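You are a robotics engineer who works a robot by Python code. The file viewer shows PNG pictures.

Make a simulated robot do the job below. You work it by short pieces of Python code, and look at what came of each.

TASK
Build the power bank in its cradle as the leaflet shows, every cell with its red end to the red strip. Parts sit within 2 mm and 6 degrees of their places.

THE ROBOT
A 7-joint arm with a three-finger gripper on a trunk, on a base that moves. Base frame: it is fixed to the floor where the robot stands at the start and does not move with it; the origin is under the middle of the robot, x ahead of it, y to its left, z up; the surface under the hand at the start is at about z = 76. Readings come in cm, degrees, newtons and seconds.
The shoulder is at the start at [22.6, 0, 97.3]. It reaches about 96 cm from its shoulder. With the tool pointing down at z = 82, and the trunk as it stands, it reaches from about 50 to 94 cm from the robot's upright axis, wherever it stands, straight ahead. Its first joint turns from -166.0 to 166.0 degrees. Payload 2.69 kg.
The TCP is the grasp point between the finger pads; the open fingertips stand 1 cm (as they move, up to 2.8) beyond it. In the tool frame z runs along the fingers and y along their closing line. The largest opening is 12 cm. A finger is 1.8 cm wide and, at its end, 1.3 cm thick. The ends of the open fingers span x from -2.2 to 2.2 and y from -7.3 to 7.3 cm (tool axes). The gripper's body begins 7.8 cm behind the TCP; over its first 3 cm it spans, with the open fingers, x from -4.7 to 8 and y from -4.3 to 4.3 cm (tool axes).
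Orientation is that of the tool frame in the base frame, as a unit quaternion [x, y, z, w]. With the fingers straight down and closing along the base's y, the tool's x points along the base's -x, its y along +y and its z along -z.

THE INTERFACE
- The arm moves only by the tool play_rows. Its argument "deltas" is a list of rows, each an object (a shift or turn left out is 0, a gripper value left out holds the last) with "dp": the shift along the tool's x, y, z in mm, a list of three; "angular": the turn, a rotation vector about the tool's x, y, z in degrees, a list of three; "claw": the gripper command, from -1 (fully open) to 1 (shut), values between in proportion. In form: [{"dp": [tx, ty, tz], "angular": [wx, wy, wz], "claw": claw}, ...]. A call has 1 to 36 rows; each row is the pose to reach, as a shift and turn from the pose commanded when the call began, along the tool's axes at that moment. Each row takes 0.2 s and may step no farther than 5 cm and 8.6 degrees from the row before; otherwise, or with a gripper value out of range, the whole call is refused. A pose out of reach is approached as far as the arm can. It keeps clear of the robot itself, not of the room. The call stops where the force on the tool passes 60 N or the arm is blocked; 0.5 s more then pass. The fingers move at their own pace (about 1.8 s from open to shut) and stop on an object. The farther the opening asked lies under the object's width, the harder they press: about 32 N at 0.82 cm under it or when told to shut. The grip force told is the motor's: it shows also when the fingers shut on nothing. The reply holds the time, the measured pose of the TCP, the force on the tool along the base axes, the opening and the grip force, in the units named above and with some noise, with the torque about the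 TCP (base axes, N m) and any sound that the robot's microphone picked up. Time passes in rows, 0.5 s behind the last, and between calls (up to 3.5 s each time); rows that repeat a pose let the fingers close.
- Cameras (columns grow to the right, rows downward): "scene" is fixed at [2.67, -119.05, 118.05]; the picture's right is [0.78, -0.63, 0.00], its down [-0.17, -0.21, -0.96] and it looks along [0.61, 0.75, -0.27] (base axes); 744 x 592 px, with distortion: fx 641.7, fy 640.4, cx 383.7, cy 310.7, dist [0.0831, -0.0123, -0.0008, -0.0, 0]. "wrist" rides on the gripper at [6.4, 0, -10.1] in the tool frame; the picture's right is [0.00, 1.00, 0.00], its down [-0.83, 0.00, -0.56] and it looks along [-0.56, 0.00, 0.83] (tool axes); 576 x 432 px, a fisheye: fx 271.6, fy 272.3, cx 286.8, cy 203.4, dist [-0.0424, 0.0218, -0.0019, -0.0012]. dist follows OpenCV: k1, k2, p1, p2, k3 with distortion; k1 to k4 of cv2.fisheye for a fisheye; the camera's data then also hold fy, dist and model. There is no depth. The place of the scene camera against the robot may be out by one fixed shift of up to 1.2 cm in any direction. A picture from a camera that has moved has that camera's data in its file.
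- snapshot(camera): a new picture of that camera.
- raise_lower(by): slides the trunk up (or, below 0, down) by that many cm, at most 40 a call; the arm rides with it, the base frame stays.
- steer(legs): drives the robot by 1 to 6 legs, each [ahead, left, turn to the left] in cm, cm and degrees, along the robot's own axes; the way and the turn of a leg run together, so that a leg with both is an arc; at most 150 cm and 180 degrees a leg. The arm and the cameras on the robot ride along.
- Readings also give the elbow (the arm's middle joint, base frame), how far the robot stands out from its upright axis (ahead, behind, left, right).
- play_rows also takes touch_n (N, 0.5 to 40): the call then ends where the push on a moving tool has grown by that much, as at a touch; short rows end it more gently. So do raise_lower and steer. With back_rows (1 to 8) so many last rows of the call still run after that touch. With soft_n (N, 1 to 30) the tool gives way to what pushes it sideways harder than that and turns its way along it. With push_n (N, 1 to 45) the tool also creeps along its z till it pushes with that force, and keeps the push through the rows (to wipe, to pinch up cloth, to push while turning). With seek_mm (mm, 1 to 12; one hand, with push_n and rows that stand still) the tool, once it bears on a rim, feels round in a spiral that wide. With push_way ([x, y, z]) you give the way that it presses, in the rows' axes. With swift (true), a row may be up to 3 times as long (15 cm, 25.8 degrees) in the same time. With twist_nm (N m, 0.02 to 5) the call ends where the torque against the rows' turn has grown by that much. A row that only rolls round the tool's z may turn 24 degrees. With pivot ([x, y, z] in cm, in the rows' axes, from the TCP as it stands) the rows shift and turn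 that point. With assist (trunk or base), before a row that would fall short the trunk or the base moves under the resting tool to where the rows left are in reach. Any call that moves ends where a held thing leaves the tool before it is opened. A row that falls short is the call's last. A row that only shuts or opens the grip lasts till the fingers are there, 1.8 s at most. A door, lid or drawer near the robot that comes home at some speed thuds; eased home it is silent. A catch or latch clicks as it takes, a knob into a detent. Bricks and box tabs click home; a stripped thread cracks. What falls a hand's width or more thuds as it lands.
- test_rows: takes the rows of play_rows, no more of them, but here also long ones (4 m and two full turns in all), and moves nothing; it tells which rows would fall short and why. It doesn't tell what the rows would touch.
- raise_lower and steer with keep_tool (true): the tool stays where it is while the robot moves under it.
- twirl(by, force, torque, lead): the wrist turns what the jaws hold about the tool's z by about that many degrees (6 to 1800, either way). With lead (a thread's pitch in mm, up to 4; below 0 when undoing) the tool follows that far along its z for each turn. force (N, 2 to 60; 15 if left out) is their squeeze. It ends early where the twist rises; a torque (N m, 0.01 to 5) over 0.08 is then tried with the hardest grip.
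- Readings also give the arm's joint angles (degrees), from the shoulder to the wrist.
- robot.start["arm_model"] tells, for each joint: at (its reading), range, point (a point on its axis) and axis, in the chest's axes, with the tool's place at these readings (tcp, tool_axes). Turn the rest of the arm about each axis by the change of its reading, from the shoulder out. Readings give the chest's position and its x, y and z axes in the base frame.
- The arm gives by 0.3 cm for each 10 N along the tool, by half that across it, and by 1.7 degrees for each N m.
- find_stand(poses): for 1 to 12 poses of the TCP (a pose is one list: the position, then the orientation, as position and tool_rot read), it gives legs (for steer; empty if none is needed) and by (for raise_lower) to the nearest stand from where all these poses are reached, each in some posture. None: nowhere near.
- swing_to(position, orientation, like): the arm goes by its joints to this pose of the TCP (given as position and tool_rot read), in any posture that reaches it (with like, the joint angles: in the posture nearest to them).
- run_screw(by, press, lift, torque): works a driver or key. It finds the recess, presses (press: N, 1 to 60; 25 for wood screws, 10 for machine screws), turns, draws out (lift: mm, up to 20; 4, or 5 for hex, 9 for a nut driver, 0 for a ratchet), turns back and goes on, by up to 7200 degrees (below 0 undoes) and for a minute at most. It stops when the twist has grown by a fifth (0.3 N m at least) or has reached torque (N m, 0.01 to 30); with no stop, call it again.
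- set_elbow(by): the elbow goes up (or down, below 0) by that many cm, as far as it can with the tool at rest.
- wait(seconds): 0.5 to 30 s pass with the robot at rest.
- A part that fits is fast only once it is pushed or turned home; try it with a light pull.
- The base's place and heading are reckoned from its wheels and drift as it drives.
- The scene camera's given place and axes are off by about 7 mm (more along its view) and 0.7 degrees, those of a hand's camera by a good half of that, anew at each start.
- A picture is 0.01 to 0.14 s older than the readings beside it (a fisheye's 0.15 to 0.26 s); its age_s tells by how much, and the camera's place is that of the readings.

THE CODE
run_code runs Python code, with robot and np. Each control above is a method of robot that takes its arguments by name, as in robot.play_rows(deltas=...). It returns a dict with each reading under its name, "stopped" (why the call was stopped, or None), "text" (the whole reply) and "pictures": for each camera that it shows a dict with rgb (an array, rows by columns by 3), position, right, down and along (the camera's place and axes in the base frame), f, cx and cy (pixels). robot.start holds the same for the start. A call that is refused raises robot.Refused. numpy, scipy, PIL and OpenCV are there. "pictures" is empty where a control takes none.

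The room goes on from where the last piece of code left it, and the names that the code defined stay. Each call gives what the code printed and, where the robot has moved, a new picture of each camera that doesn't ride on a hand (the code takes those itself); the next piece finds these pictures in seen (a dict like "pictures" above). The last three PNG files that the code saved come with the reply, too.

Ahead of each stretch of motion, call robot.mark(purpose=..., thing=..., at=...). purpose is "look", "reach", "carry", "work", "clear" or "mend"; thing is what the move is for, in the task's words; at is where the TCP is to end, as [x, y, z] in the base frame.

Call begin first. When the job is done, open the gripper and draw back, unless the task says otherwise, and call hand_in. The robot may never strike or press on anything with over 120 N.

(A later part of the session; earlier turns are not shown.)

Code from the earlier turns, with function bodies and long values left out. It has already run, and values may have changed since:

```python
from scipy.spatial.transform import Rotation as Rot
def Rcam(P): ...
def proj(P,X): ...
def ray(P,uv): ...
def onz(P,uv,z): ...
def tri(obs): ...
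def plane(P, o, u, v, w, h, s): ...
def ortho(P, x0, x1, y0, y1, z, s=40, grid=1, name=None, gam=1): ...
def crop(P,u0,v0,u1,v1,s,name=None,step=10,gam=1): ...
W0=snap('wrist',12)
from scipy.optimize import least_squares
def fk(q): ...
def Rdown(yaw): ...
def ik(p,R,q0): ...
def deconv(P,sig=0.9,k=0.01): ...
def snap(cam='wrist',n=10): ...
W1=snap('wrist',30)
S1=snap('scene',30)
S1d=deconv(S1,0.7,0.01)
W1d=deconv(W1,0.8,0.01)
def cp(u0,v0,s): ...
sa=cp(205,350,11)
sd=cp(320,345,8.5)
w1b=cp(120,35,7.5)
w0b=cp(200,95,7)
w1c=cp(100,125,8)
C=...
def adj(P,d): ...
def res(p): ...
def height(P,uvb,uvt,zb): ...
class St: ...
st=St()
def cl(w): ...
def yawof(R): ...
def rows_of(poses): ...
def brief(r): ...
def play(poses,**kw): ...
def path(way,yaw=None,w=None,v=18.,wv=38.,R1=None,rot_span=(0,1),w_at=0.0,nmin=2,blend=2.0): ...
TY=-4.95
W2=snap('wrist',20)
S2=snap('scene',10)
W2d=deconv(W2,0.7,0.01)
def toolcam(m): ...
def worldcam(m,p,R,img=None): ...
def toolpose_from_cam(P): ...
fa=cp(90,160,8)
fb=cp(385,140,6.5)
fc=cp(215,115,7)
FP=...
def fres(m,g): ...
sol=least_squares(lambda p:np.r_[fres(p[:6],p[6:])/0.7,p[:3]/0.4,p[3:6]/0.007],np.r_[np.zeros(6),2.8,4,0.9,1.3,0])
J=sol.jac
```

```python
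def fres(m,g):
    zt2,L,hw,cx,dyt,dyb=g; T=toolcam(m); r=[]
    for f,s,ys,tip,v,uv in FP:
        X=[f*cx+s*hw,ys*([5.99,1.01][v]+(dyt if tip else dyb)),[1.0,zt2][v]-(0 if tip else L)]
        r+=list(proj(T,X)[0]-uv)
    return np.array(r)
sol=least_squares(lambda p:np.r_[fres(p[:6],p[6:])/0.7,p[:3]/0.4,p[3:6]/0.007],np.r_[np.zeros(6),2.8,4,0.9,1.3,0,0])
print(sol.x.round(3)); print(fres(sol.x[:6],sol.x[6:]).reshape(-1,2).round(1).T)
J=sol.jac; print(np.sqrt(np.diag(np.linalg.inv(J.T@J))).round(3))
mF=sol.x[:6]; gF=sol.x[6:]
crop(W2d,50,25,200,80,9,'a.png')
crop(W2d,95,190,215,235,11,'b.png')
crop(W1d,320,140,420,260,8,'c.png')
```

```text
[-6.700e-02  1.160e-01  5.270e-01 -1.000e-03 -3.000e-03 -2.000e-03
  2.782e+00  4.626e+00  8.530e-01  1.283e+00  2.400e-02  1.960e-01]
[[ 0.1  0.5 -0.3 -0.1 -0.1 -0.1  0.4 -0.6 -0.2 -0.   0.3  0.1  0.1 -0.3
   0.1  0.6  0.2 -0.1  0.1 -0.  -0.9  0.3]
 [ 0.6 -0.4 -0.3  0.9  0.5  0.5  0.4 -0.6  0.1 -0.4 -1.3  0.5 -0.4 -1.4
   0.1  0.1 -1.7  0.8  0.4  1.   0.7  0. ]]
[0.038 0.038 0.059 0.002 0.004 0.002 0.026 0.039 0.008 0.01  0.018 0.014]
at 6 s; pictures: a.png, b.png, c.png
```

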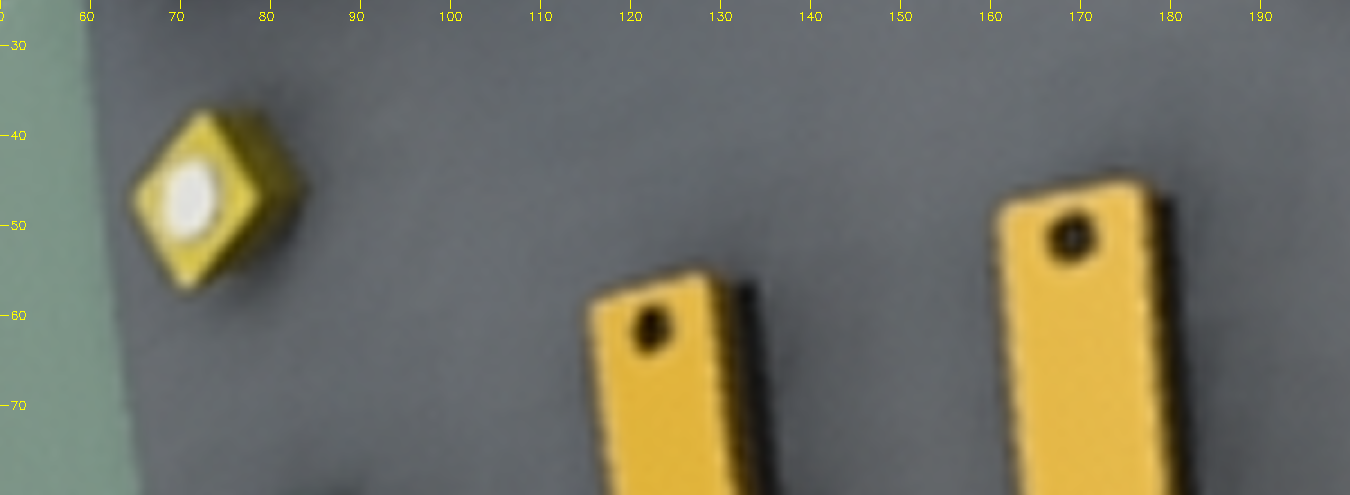

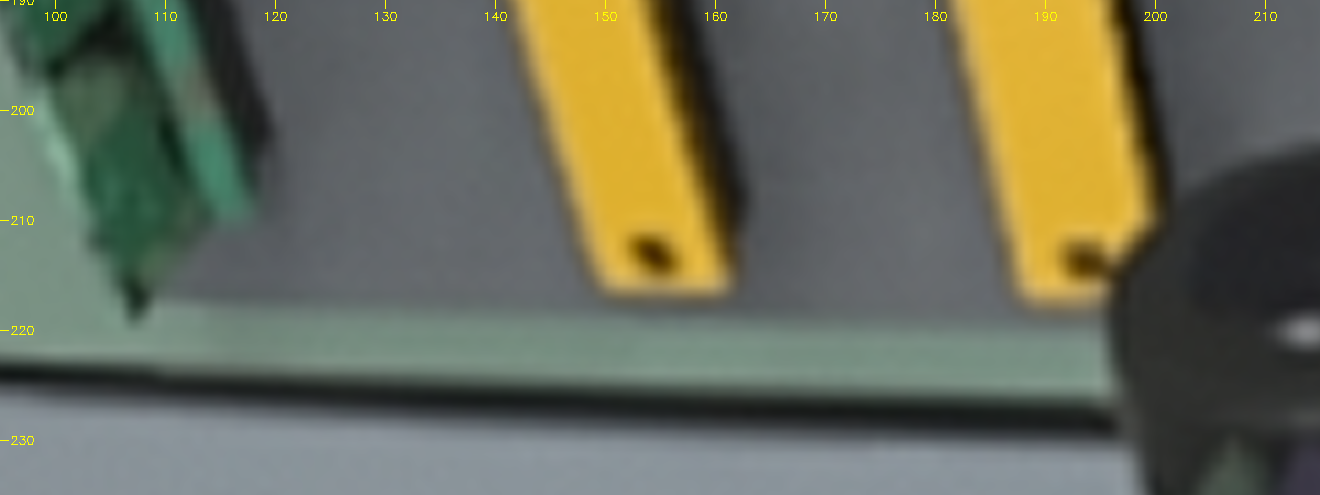

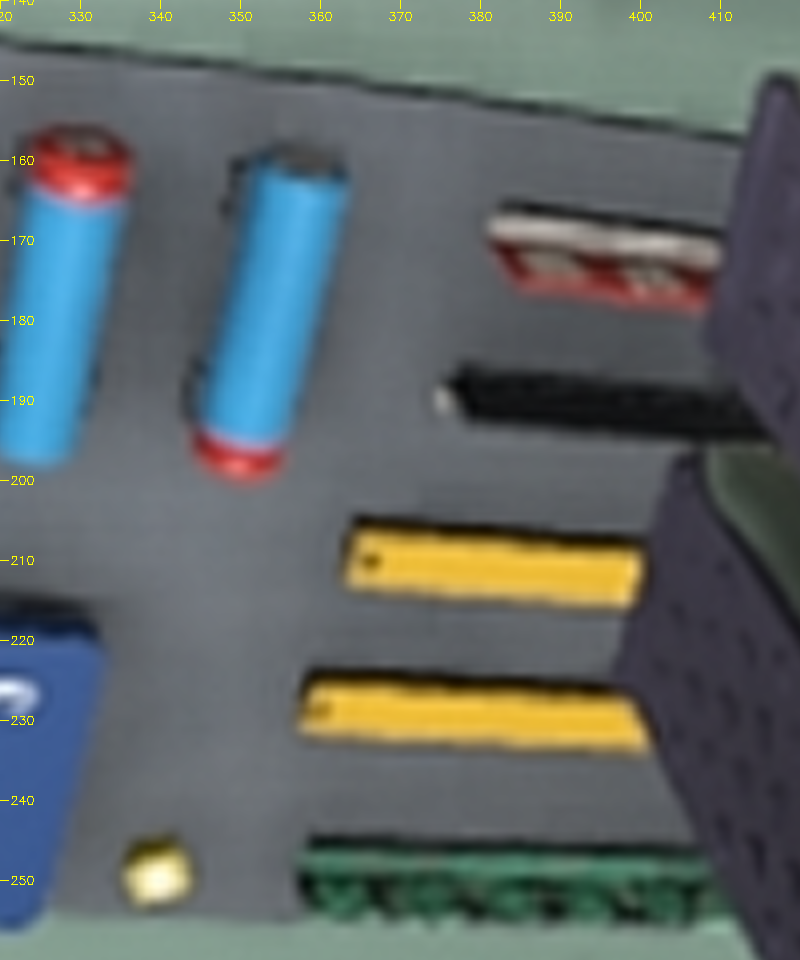

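```python
V={}
def addview(name,P,r=None,cmd=None):
    p,R=toolpose_from_cam(P); ps=[p];Rs=[R]
    if r is not None: ps.append(np.array(r['position'])); Rs.append(Rot.from_quat(r['tool_rot']).as_matrix())
    V[name]=dict(img=P,p=np.mean(ps,0),R=Rot.from_matrix(Rs).mean().as_matrix(),cmd=cmd,d=np.zeros(6),sig=0.07)
addview('W0',W0,robot.start); addview('W1',W1); addview('W2',W2,st.r,(st.p.copy(),st.R.copy()))
V['W0']['sig']=0.3
a2=cp(50,25,9); b2=cp(95,190,11); c1=cp(320,140,8); b22=cp(150,30,9)
C['y1b'].update(W2=a2(1072,237),W1=c1(369,561)); C['y1a'].update(W2=b2(1084,260))
C['y2b']={'W2':a2(652,329),'W0':w0b(279,734),'W1':c1(319,709)}
C['y2a']={'W2':b2(653,256),'W0':w0b(874,778)}
C['led'].update(W2=a2(190,199),W1=c1(157,878))
C['rtopR'].update(W2=b22(1143,188),W1=c1(519,291)); C['rtopL'].update(W2=fc(447,759))
C['rfootR']={'W2':b22(1235,187),'W0':w0b(320,213),'W1':c1(491,214)}
C['rfootL']={'W2':fc(499,682),'W0':w0b(968,272)}
G=St(); G.m=mF.copy(); G.s=np.zeros(6); G.X={}; G.g=gF.copy()
EXTRA=[lambda X:(X['mat1'][2]-X['mat2'][2])/0.05,lambda X:(X['cr1'][2]-X['cr2'][2])/0.05,lambda X:(X['cr1'][2]-X['cr3'][2])/0.05,
 lambda X:(X['y1a'][2]-X['y1b'][2])/0.02,lambda X:(X['y2a'][2]-X['y1b'][2])/0.02,lambda X:(X['y2b'][2]-X['y1b'][2])/0.02,lambda X:(X['rtopL'][2]-X['rtopR'][2])/0.02,lambda X:(X['rfootL'][2]-X['rfootR'][2])/0.02]
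def vcam(n,m=None,d=None,dec=False):
    if n=='S': return adj(S1d if dec else S1,G.s if d is None else d)
    v=V[n]; m=G.m if m is None else m; d=v['d'] if d is None else d
    if dec and 'dec' not in v: v['dec']=deconv(v['img'],0.7,0.01)
    return worldcam(m,v['p']+d[:3],Rot.from_rotvec(d[3:]).as_matrix()@v['R'],v['dec'] if dec else v['img'])
def BA(verbose=True):
    vn=[n for n in V if any(n in o for o in C.values())]; names=list(C)
    for n in names:
        if n not in G.X: G.X[n]=tri([(vcam(c),uv) for c,uv in C[n].items()])[0]
    obs={c:([i for i,n in enumerate(names) if c in C[n]],np.array([C[n][c] for n in names if c in C[n]])) for c in vn+['S']}
    def un(p): return p[:6],p[6:12],p[12:18],p[18:18+6*len(vn)].reshape(-1,6),p[18+6*len(vn):].reshape(-1,3)
    def f(p):
        m,s,g,D,X=un(p); r=[fres(m,g)/0.8,m[:3]/0.4,m[3:]/0.007,s[:3]/1.0,s[3:]/0.012]
        for c,d in zip(vn,D):
            i,uv=obs[c]; r+=[(proj(vcam(c,m,d),X[i])-uv).ravel()/0.4,d[:3]/[V[c]['sig'],V[c]['sig'],0.07],d[3:]/[0.0015,0.0015,0.0015 if c!='W0' else 0.005]]
        i,uv=obs['S']; r.append((proj(adj(S1,s),X[i])-uv).ravel()/0.5)
        Xd=dict(zip(names,X)); r.append([e(Xd) for e in EXTRA])
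        return np.concatenate(r)
    sol=least_squares(f,np.r_[G.m,G.s,G.g,np.ravel([V[c]['d'] for c in vn]),np.ravel([G.X[n] for n in names])],loss='soft_l1',f_scale=2)
    G.m,G.s,G.g,D,X=un(sol.x); G.X=dict(zip(names,X))
    for c,d in zip(vn,D): V[c]['d']=d
    if verbose:
        print('m',G.m.round(4),'s',G.s.round(3),'g',G.g.round(2))
        for c in vn+['S']:
            i,uv=obs[c]; e=proj(vcam(c),X[i])-uv
            print(c,'rms %.2f'%np.sqrt(np.mean(e**2)),V[c]['d'].round(3) if c!='S' else '',[(names[k],ee.round(1)) for k,ee in zip(i,e) if np.abs(ee).max()>1])
BA()
for n,x in G.X.items(): print(n,x.round(2))
print(V['W2']['p']+V['W2']['d'][:3])
```

```text
m [-5.820e-02  1.228e-01  5.487e-01 -4.000e-04 -4.800e-03 -1.500e-03] s [ 0.409 -0.484  0.111 -0.     0.016 -0.007] g [2.78 4.61 0.85 1.28 0.02 0.2 ]
W0 rms 0.28 [ 0.142  0.042 -0.036  0.     0.     0.001] []
W1 rms 0.22 [-0.013 -0.039 -0.013 -0.001 -0.     0.   ] []
W2 rms 0.20 [ 0.004  0.039  0.051 -0.     0.    -0.   ] []
S rms 0.26  []
cr1 [ 43.09 -43.62  76.92]
cr2 [ 53.82 -44.48  76.92]
cr3 [ 45.02 -21.86  76.91]
screw [ 48.35 -45.27  76.34]
mat1 [ 56.72 -51.83  76.22]
mat2 [61.92  6.66 76.23]
tube [ 62.95 -38.38  77.99]
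disp [ 74.83 -44.    78.09]
y1a [71.66  4.45 77.32]
y1b [70.44 -9.08 77.32]
led [ 79.48 -12.43  77.25]
rtopL [64.15  4.84 78.89]
rtopR [63.05 -7.75 78.9 ]
dsock [ 64.86 -39.54  77.27]
usock [ 61.06 -40.35  77.28]
y2b [74.42 -9.43 77.32]
y2a [75.63  4.09 77.32]
rfootR [62.44 -7.7  77.02]
rfootL [63.6   5.15 77.02]
[63.09945625 -1.83939621 85.91435251]
at 6 s; pictures: none, as the robot has not moved
```

```python
def grip(w,n=1): return [(st.p.copy(),st.R.copy(),cl(w) if w>0 else 1.0)]*n
def view(name,n=16):
    P=snap('wrist',n); addview(name,P,st.r,(st.p.copy(),st.R.copy())); return vcam(name,dec=True)
ps=path([(63.56,-1.27,83.5),(63.56,-1.27,81.27)],w=1.3,v=7)
ps+=[(ps[-1][0],ps[-1][1],1.0)]
r=play(ps)
Q=view('W3')
crop(Q,190,30,390,290,4.5,'a.png',gam=0.8,step=20)
S3=snap('scene',10); crop(deconv(S3,0.7,0.015),220,280,295,345,10,'c.png',gam=0.8)
```

```text
t 7.8 pos [63.59, -1.42, 81.07] yaw 84.9 z [ 0.001 -0.004 -1.   ] F [0.0, -0.4, 0.8] T [0.02, -0.02, -0.03] w 0.23 28.6 q [-73.1, 98.9, 86.5, 101.2, 80.4, 91.5, 66.2] STOP None
    joints allow a turn about the tool's z of: [100.0, -240.0]
at 8 s; pictures: scene, a.png, c.png
```

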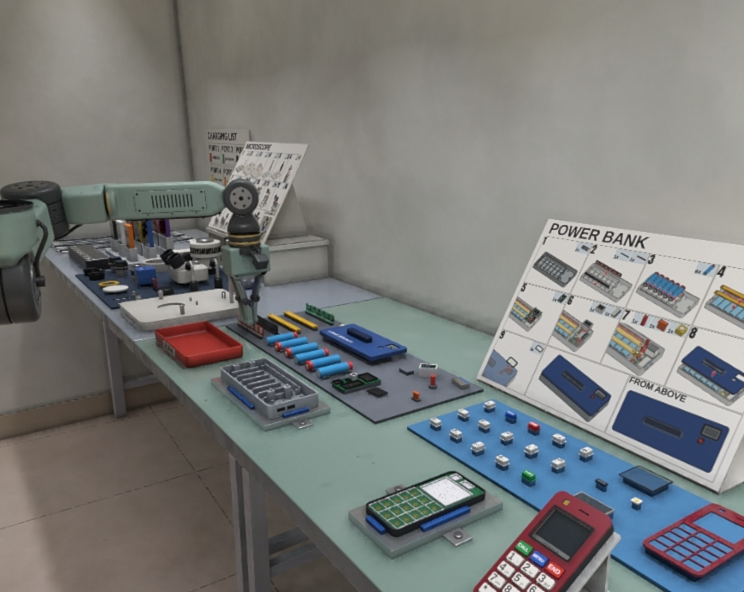

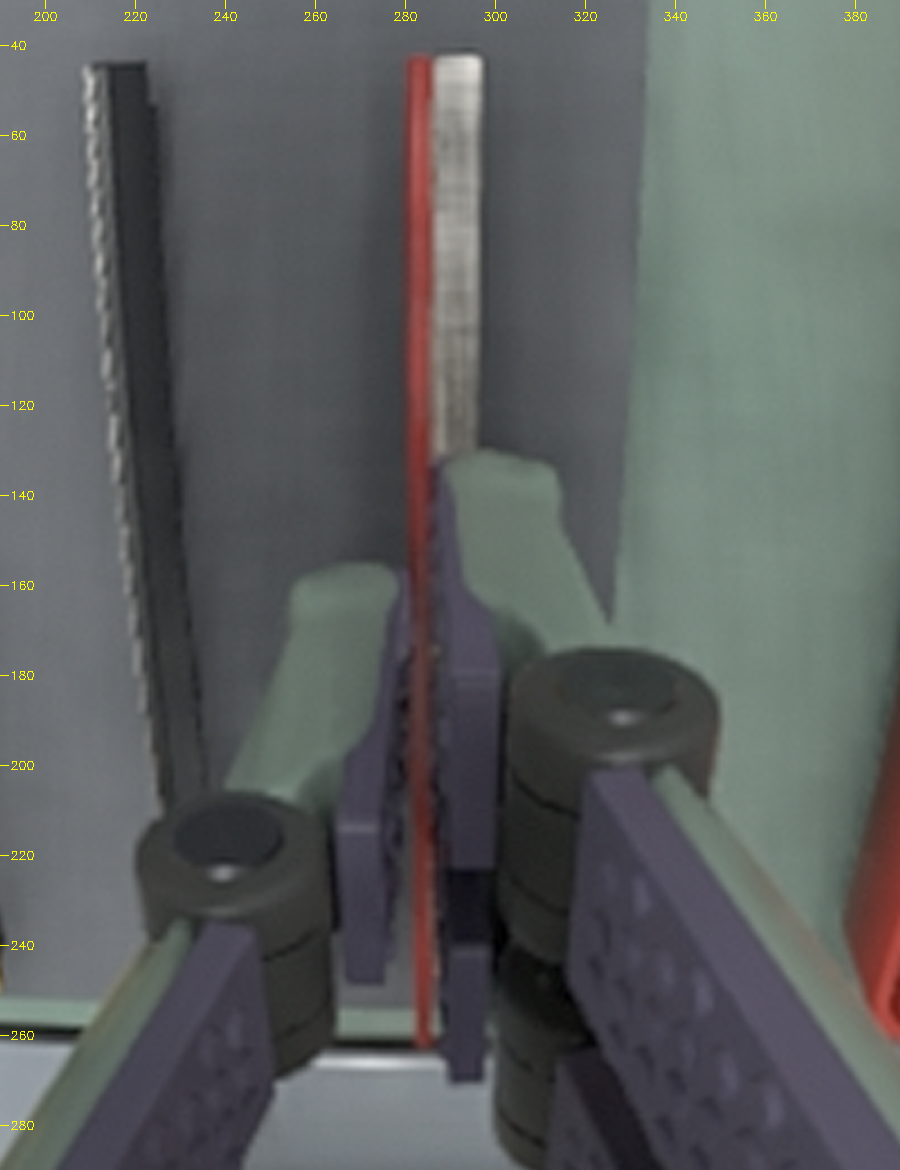

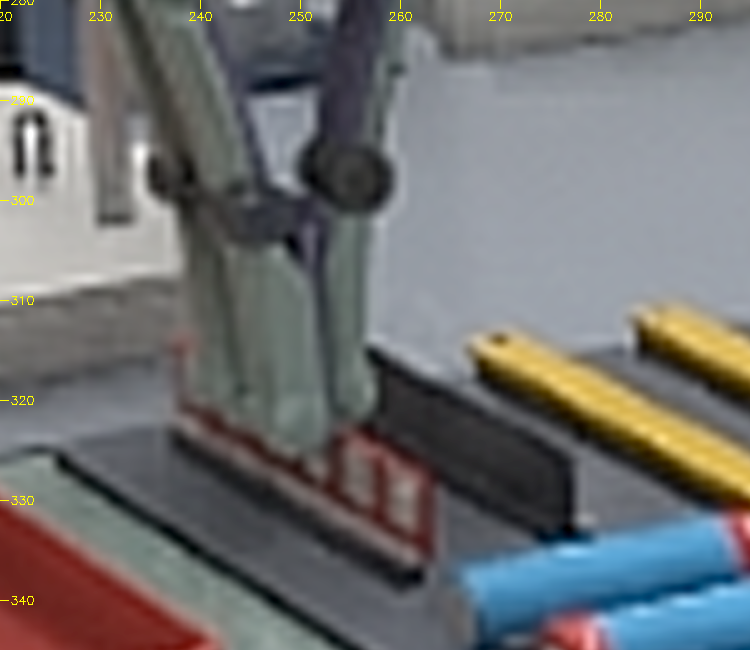

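```python
W1w=vcam('W1')
e=onz(W1w,[w1b(402,549),w1b(1112,556)],78.2); print(e)
print(onz(W1w,[w1b(478,462),w1b(1053,471)],77.1))
c=onz(W1w,[w1b(478,462),w1b(1053,471)],77.1).mean(0)
TX=np.array([np.cos(np.radians(TY)),np.sin(np.radians(TY)),0]); TYv=np.array([-TX[1],TX[0],0]); Z=np.array([0,0,1.])
tgt=c+TX*((e.mean(0)-c)@TX-0.25); tgt[2]=84.8; print(tgt)
robot.mark(purpose='carry',thing='red strip',at=[float(tgt[0]),float(tgt[1]),82.0])
r=play(path([(63.56,-1.27,87.5),(tgt[0],tgt[1],87.5),tgt],blend=4,v=16))
Q=view('W4',24)
crop(Q,130,0,500,290,3.8,'a.png',step=20)
```

```text
[[ 52.70294491 -37.80465513  78.2       ]
 [ 53.69033959 -24.65565127  78.2       ]]
[[ 51.41371872 -36.5033446   77.1       ]
 [ 52.34571742 -25.74518119  77.1       ]]
[ 52.94687253 -31.21668849  84.8       ]
t 11.5 pos [52.85, -31.31, 84.7] yaw 84.9 z [ 0.001 -0.004 -1.   ] F [-0.3, 0.1, 0.4] T [-0.01, 0.01, -0.02] w 0.23 28.5 q [-48.4, 106.4, 80.3, 125.1, 71.1, 88.0, 16.9] STOP None
    joints allow a turn about the tool's z of: [160.0, -190.0]
at 11 s; pictures: scene, a.png
```

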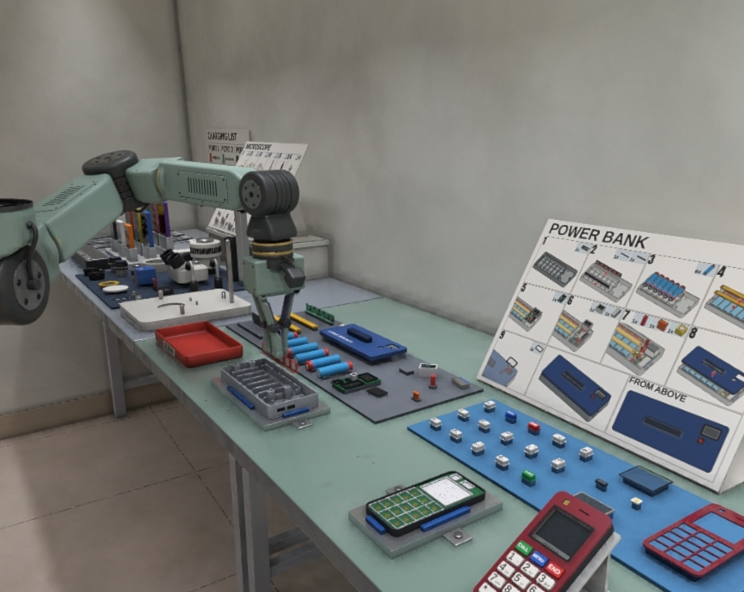

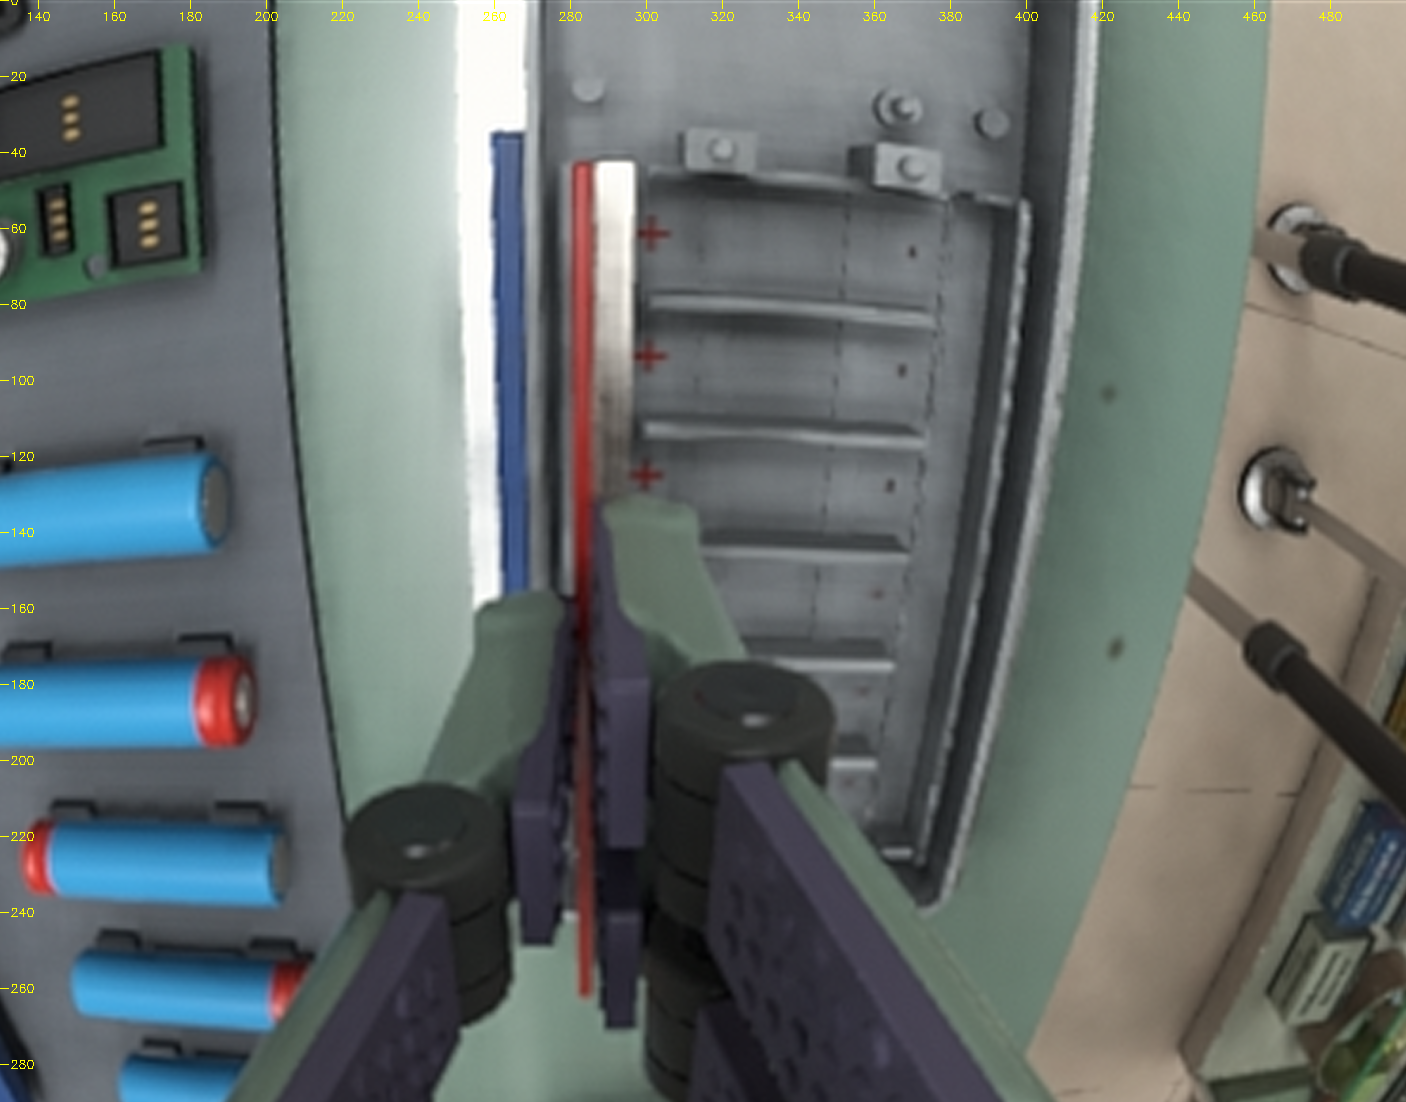

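```python
crop(Q,262,10,422,135,9,'a.png',step=10)
crop(Q,335,135,425,250,9,'b.png',step=10,gam=0.8)
crop(Q,110,0,210,90,9,'c.png',step=10,gam=0.8)
```

```text
at 11 s; pictures: a.png, b.png, c.png
```

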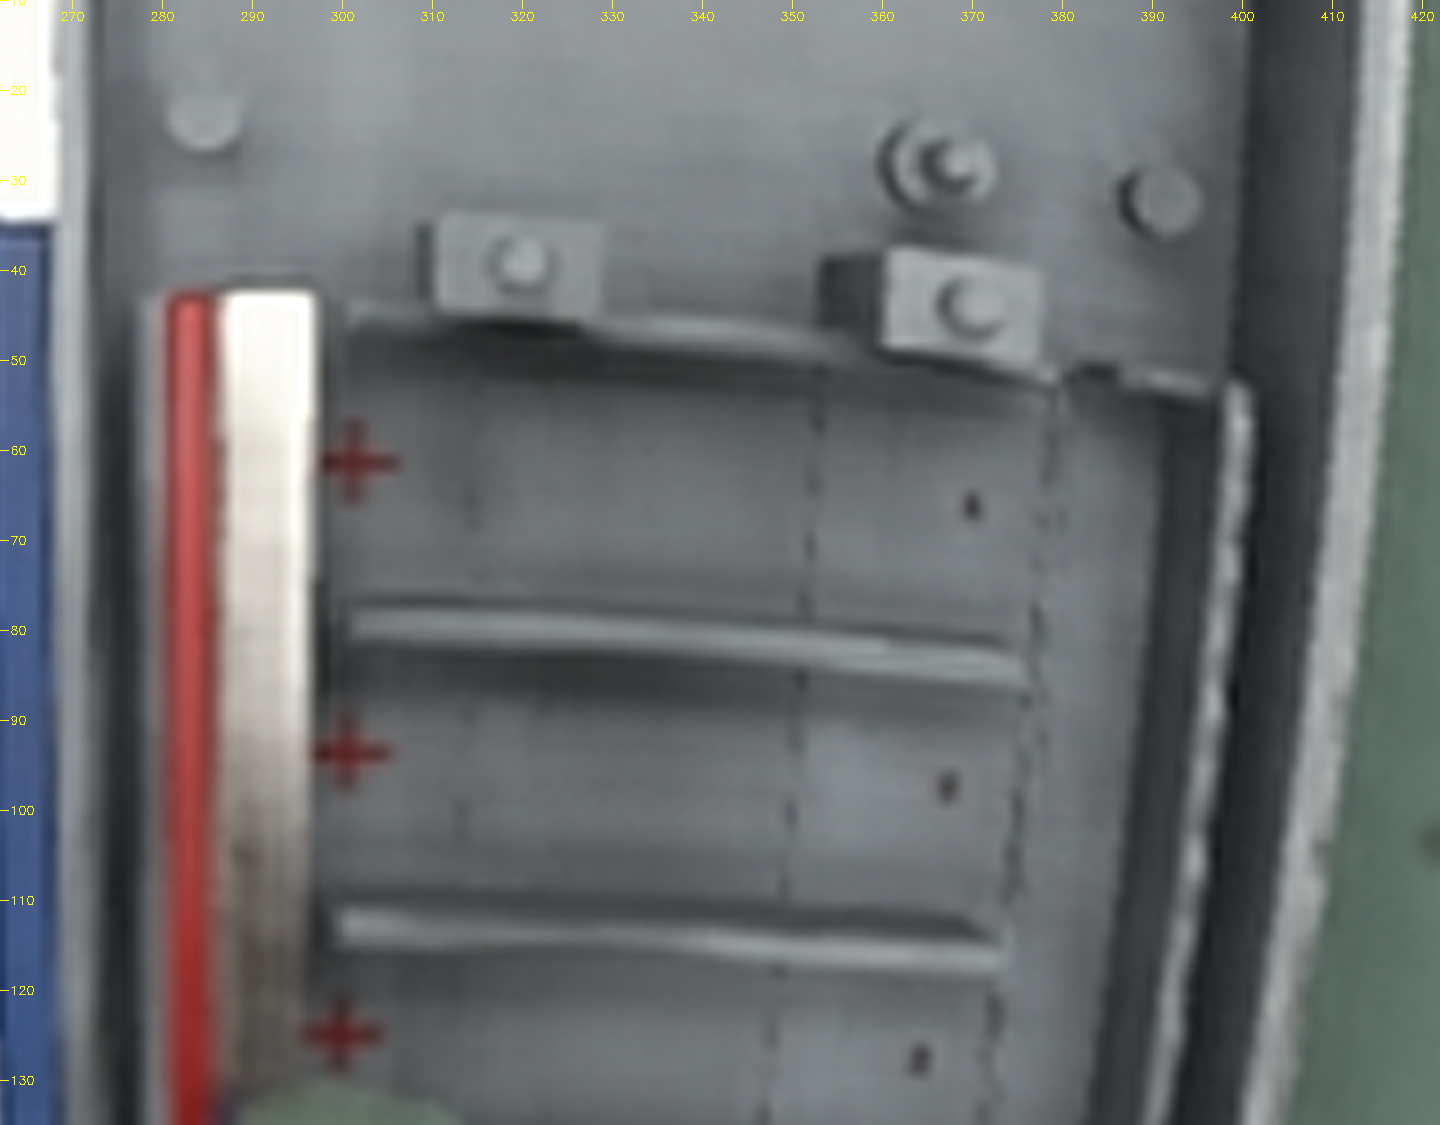

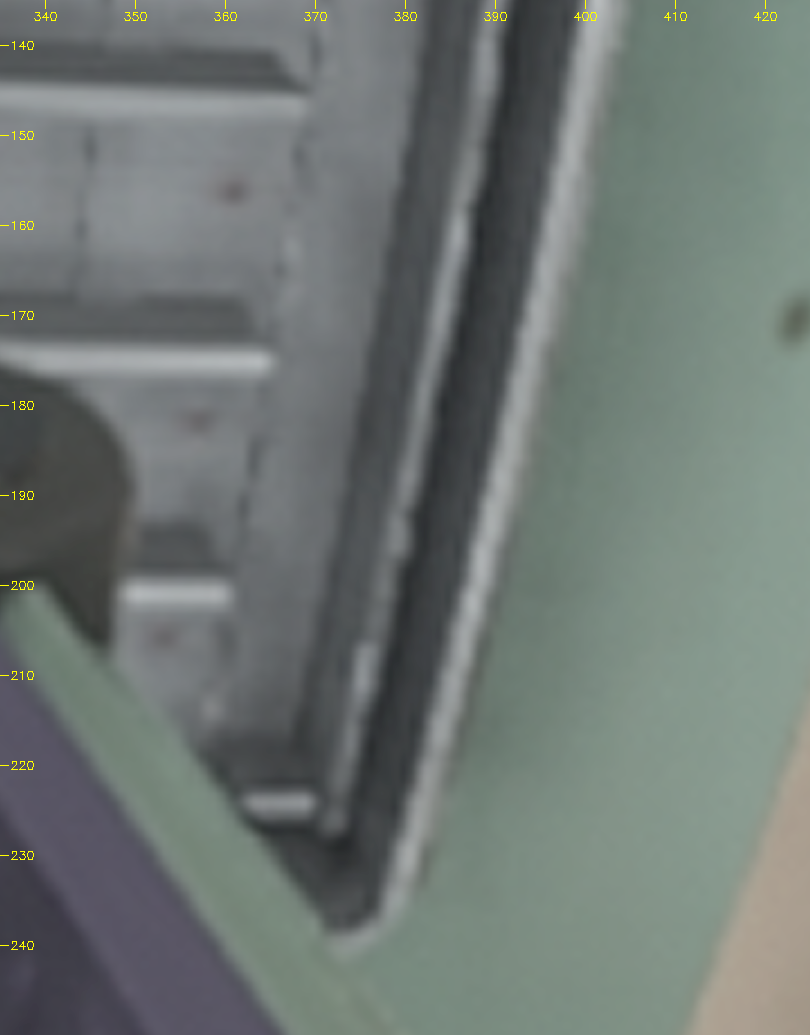

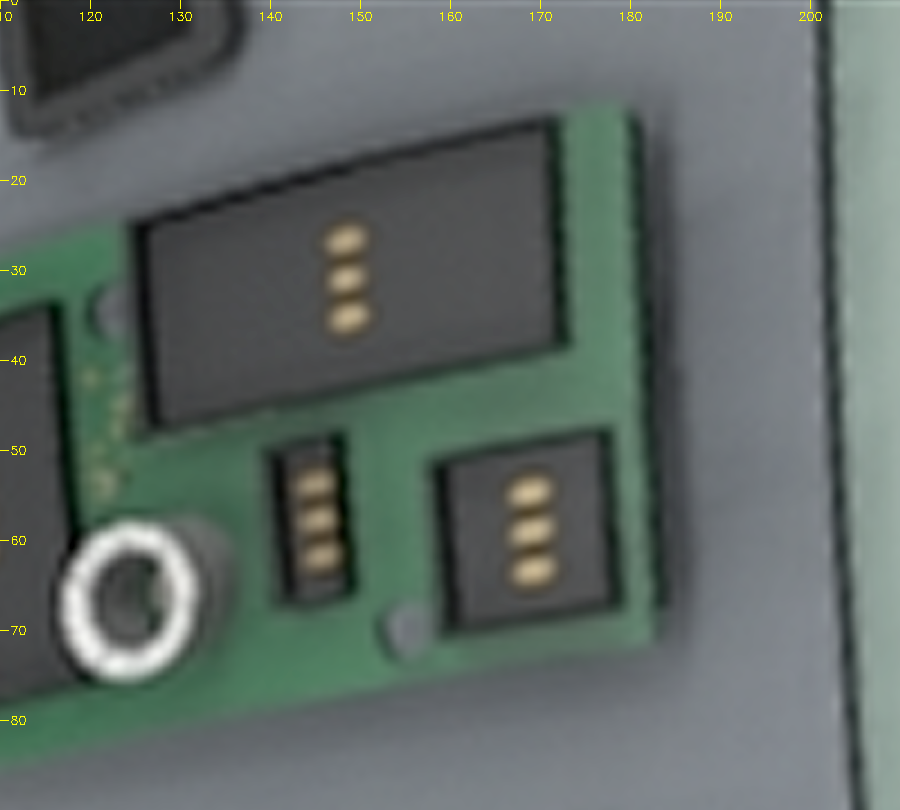

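```python
a4=cp(262,10,9); b4=cp(335,135,9); c4=cp(110,0,9)
C['p1']={'W4':a4(354,462),'W1':w1b(478,462)}
C['p2']={'W4':a4(347,753),'W1':w1b(588,461)}
C['p3']={'W4':a4(340,1035),'W1':w1b(700,462)}
C['pinA']={'W4':a4(523,263),'W1':w1b(376,436),'S':sa(900,375)}
C['pinB']={'W4':a4(978,308),'W1':w1b(360,270),'S':sa(718,420)}
C['usock']['W4']=c4(347,279); C['tube']['W4']=c4(129,601)
C['lsock']={'W4':c4(532,530),'W1':w1c(655,216),'S':sd(143,313)}
C['fsock']={'W4':c4(317,519),'W1':w1c(645,303)}
C['m3']={'W4':a4(920,1060),'W1':w1b(703,224)}
C['m4']={'W4':b4(233,191),'W1':w1b(822,223)}
C['stain1']={'W4':(130+1107/3.8,394/3.8),'W1':(448/2.2,69/2.2),'S':sa(247,659)}
C['stain2']={'W4':(130+1115/3.8,648/3.8),'W1':(541/2.2,46/2.2)}
EXTRA+=[lambda X:(X['p1'][2]-X['p2'][2])/0.01,lambda X:(X['p1'][2]-X['p3'][2])/0.01,lambda X:(X['m3'][2]-X['p3'][2])/0.01,lambda X:(X['m4'][2]-X['p3'][2])/0.01,lambda X:(X['pinA'][2]-X['pinB'][2])/0.01,lambda X:(X['stain1'][2]-X['stain2'][2])/0.01]
BA()
for n,x in G.X.items(): print(n,x.round(2))
Q=vcam('W4',dec=True)
zf=G.X['p1'][2]
O=G.X['p1'].copy()
def T(X): X=np.atleast_2d(X)-O; return np.stack([X@TX,X@TYv,X[:,2]+O[2]],1).round(3)
print('plus',T(onz(Q,[a4(354,462),a4(347,753),a4(340,1035)],zf)))
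print('minus',T(onz(Q,[a4(973,507),a4(948,787),a4(920,1060),b4(233,191),b4(198,421),b4(163,636)],zf)))
print('black backwall foot',T(onz(Q,[a4(1160,450),a4(1125,800),a4(1088,1110),b4(410,100),b4(335,510),b4(296,730)],zf)))
for z in (78.1,78.3): print('black backwall top',T(onz(Q,[a4(1238,410),a4(1215,700),a4(1160,1110),b4(480,100),b4(400,530),b4(333,820)],z)))
for z in (78.1,78.3): print('red backwall top',T(onz(Q,[a4(152,310),a4(152,700),a4(155,1100)],z)))
print('walls',T(onz(Q,[a4(72,100),a4(75,1100),a4(1380,100),a4(1270,1100),b4(420,770)],79.1)))
print('lip',T(onz(Q,[a4(1050,440),a4(1015,850),a4(988,1070),b4(300,160),b4(250,480)],zf)))
```

```text
m [-0.0741  0.1201  0.5342 -0.0007 -0.0032 -0.0015] s [ 0.081 -0.636 -0.367  0.     0.009 -0.007] g [2.78 4.62 0.85 1.28 0.02 0.19]
W0 rms 0.26 [ 0.146  0.051 -0.029  0.     0.     0.001] []
W1 rms 0.42 [ 0.013 -0.051 -0.026 -0.    -0.     0.   ] [('pinA', array([-1.4,  0.6])), ('pinB', array([0.1, 2.1]))]
W2 rms 0.20 [-0.011  0.061  0.025  0.     0.    -0.   ] []
W4 rms 0.10 [-0.011 -0.007  0.032 -0.    -0.    -0.   ] []
S rms 0.34  []
cr1 [ 43.04 -43.73  76.72]
cr2 [ 53.83 -44.55  76.74]
cr3 [ 44.99 -21.85  76.7 ]
screw [ 48.33 -45.35  76.15]
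mat1 [ 56.71 -51.89  76.09]
mat2 [61.92  6.71 76.1 ]
tube [ 62.96 -38.37  77.89]
disp [ 74.84 -44.    78.02]
y1a [71.65  4.48 77.27]
y1b [70.43 -9.07 77.27]
led [ 79.46 -12.42  77.22]
rtopL [64.14  4.88 78.83]
rtopR [63.04 -7.74 78.83]
dsock [ 64.87 -39.56  77.17]
usock [ 61.04 -40.36  77.15]
y2b [74.42 -9.42 77.27]
y2a [75.62  4.11 77.27]
rfootR [62.42 -7.69 76.97]
rfootL [63.58  5.17 76.97]
p1 [ 51.38 -36.47  77.1 ]
p2 [ 51.58 -34.33  77.1 ]
p3 [ 51.78 -32.19  77.1 ]
pinA [ 50.36 -37.81  79.16]
pinB [ 47.53 -37.56  79.16]
lsock [ 59.82 -37.99  77.19]
fsock [ 61.61 -38.56  77.16]
m3 [ 47.38 -31.79  77.1 ]
m4 [ 47.55 -29.65  77.1 ]
stain1 [ 42.43 -33.3   75.79]
stain2 [ 41.51 -27.55  75.79]
plus [[-3.0000e-03  5.0000e-03  7.7096e+01]
 [ 1.5000e-02  2.1460e+00  7.7096e+01]
 [ 2.7000e-02  4.2940e+00  7.7096e+01]]
minus [[-4.4100e+00  2.6000e-02  7.7096e+01]
 [-4.3900e+00  2.1620e+00  7.7096e+01]
 [-4.3870e+00  4.3180e+00  7.7096e+01]
 [-4.3950e+00  6.4650e+00  7.7096e+01]
 [-4.3710e+00  8.5570e+00  7.7096e+01]
 [-4.3580e+00  1.0710e+01  7.7096e+01]]
black backwall foot [[-5.81  -0.591 77.096]
 [-5.795  2.126 77.096]
 [-5.813  4.632 77.096]
 [-5.778  5.608 77.096]
 [-5.733  9.402 77.096]
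 [-5.782 11.742 77.096]]
black backwall top [[-5.981 -0.997 78.1  ]
 [-6.014  1.129 78.1  ]
 [-6.003  4.258 78.1  ]
 [-5.963  5.186 78.1  ]
 [-5.958  8.978 78.1  ]
 [-5.933 11.994 78.1  ]]
black backwall top [[-5.897 -0.998 78.3  ]
 [-5.929  1.102 78.3  ]
 [-5.918  4.192 78.3  ]
 [-5.879  5.109 78.3  ]
 [-5.875  8.855 78.3  ]
 [-5.85  11.834 78.3  ]]
red backwall top [[ 1.347 -1.092 78.1  ]
 [ 1.358  1.596 78.1  ]
 [ 1.359  4.472 78.1  ]]
red backwall top [[ 1.341 -1.092 78.3  ]
 [ 1.352  1.563 78.3  ]
 [ 1.352  4.404 78.3  ]]
walls [[ 1.788 -2.463 79.1  ]
 [ 1.854  4.129 79.1  ]
 [-6.435 -3.328 79.1  ]
 [-6.42   3.787 79.1  ]
 [-6.193 10.682 79.1  ]]
lip [[-4.956 -0.548 77.096]
 [-4.96   2.602 77.096]
 [-4.943  4.363 77.096]
 [-4.92   6.172 77.096]
 [-4.912  9.117 77.096]]
at 11 s; pictures: none, as the robot has not moved
```

```python
TY=-5.15
TX=np.array([np.cos(np.radians(TY)),np.sin(np.radians(TY)),0]); TYv=np.array([-TX[1],TX[0],0])
def Wd(x,y,z): return np.array([O[0],O[1],0])+x*TX+y*TYv+z*Z
def vpose(n): v=V[n]; return v['p']+v['d'][:3],Rot.from_rotvec(v['d'][3:]).as_matrix()@v['R']
def intool(uv,z): return onz(toolcam(G.m),uv,z)
def t2w(n,X): p,R=vpose(n); return p+np.atleast_2d(X)@R.T
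print(vpose('W3')[0],vpose('W4')[0],yawof(vpose('W4')[1]),vpose('W4')[1][:,2],st.p)
top=intool([a4(168,292),a4(217,292),(130+579/3.8,995/3.8),(130+592/3.8,995/3.8)],2.29); foot=intool([a4(316,292),a4(312,900)],4.15)
print(top.round(3),foot.round(3))
print('top',T(t2w('W4',top)),'foot',T(t2w('W4',foot)))
print('stops',T(onz(Q,[a4(1120,385),a4(1210,395),b4(245,795),b4(315,795)],78.0)), T(onz(Q,[a4(1070,388),a4(1150,402),b4(215,738),b4(290,735)],77.1)))
print('red backwall outer',T(onz(Q,[a4(139,310),a4(139,700),a4(143,1100)],78.3)))
print('ribs',T(onz(Q,[a4(352,625),a4(1025,668),a4(338,925),a4(1003,958),b4(305,104),b4(272,361),b4(232,595)],78.0)), T(onz(Q,[a4(965,917),b4(275,54),b4(245,299),b4(207,525)],77.1)))
```

```text
[63.66431512 -1.44863268 81.1509044 ] [ 52.83497168 -31.31378445  84.75799846] 85.07855644169138 [ 0.00199284 -0.00557131 -0.99998249] [ 52.94687253 -31.21668849  84.8       ]
[[ 6.421 -0.128  2.29 ]
 [ 6.42   0.1    2.29 ]
 [-6.129 -0.133  2.29 ]
 [-6.129  0.084  2.29 ]] [[6.432 0.628 4.15 ]
 [2.86  0.644 4.15 ]]
top [[ 1.146 -1.171 82.503]
 [ 0.919 -1.171 82.502]
 [ 1.101 11.379 82.435]
 [ 0.885 11.378 82.435]] foot [[ 0.395 -1.195 80.641]
 [ 0.365  2.376 80.622]]
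stops [[-5.128 -1.058 78.   ]
 [-5.799 -1.091 78.   ]
 [-5.129 11.76  78.   ]
 [-5.788 11.768 78.   ]] [[-5.077 -0.979 77.1  ]
 [-5.699 -0.964 77.1  ]
 [-5.054 11.805 77.1  ]
 [-5.773 11.775 77.1  ]]
red backwall outer [[ 1.427 -1.088 78.3  ]
 [ 1.431  1.568 78.3  ]
 [ 1.42   4.409 78.3  ]]
ribs [[ 3.600e-02  1.080e+00  7.800e+01]
 [-4.604e+00  1.062e+00  7.800e+01]
 [ 8.800e-02  3.208e+00  7.800e+01]
 [-4.665e+00  3.204e+00  7.800e+01]
 [-4.615e+00  5.323e+00  7.800e+01]
 [-4.659e+00  7.489e+00  7.800e+01]
 [-4.659e+00  9.670e+00  7.800e+01]] [[-4.631  3.141 77.1  ]
 [-4.614  5.268 77.1  ]
 [-4.647  7.399 77.1  ]
 [-4.625  9.549 77.1  ]]
at 11 s; pictures: none, as the robot has not moved
```

```python
def sync(n): st.p,st.R=vpose(n)
sync('W4')
R1=Rdown(yawof(st.R)-0.2)
# keep the strip centre (tool point) at the wanted place
pt=np.array([0.12,-0.13,2.29]); want=Wd(1.19,5.39,0)
p1=want-R1@pt; 
print(st.p,p1)
a=np.array([p1[0],p1[1],83.4]); b=np.array([p1[0],p1[1],81.85])
r=play(path([a+[0,0,0.5],a],yaw=yawof(R1),R1=R1,v=4,rot_span=(0,0.6),blend=0.3)+[(a+(b-a)*t,R1,None) for t in np.linspace(0.15,1,7)],touch_n=3)
Q=view('W5',24)
crop(Q,200,0,440,290,4.2,'a.png',step=20)
S3=snap('scene',10); crop(deconv(S3,0.7,0.015),230,330,330,420,9,'c.png',gam=0.8)
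```

```text
[ 52.83497168 -31.31378445  84.75799846] [ 52.92992562 -31.07293218   2.29      ]
t 14.1 pos [52.99, -31.11, 82.06] yaw 84.9 z [ 0.002  0.007 -1.   ] F [-0.6, 0.8, 0.3] T [0.04, -0.01, 0.0] w 0.23 28.4 q [-47.9, 105.1, 84.0, 125.9, 74.4, 86.4, 16.5] STOP stopped in row 10: the force on the tool changed by as much as was asked; the commanded pose now lies on the row's line, as far along as the tool got
    joints allow a turn about the tool's z of: [160.0, -190.0] | stopped in row 10: the force on the tool changed by as much as was asked; the commanded pose now lies on the row's line, as far along as the tool got
at 14 s; pictures: scene, a.png, c.png
```

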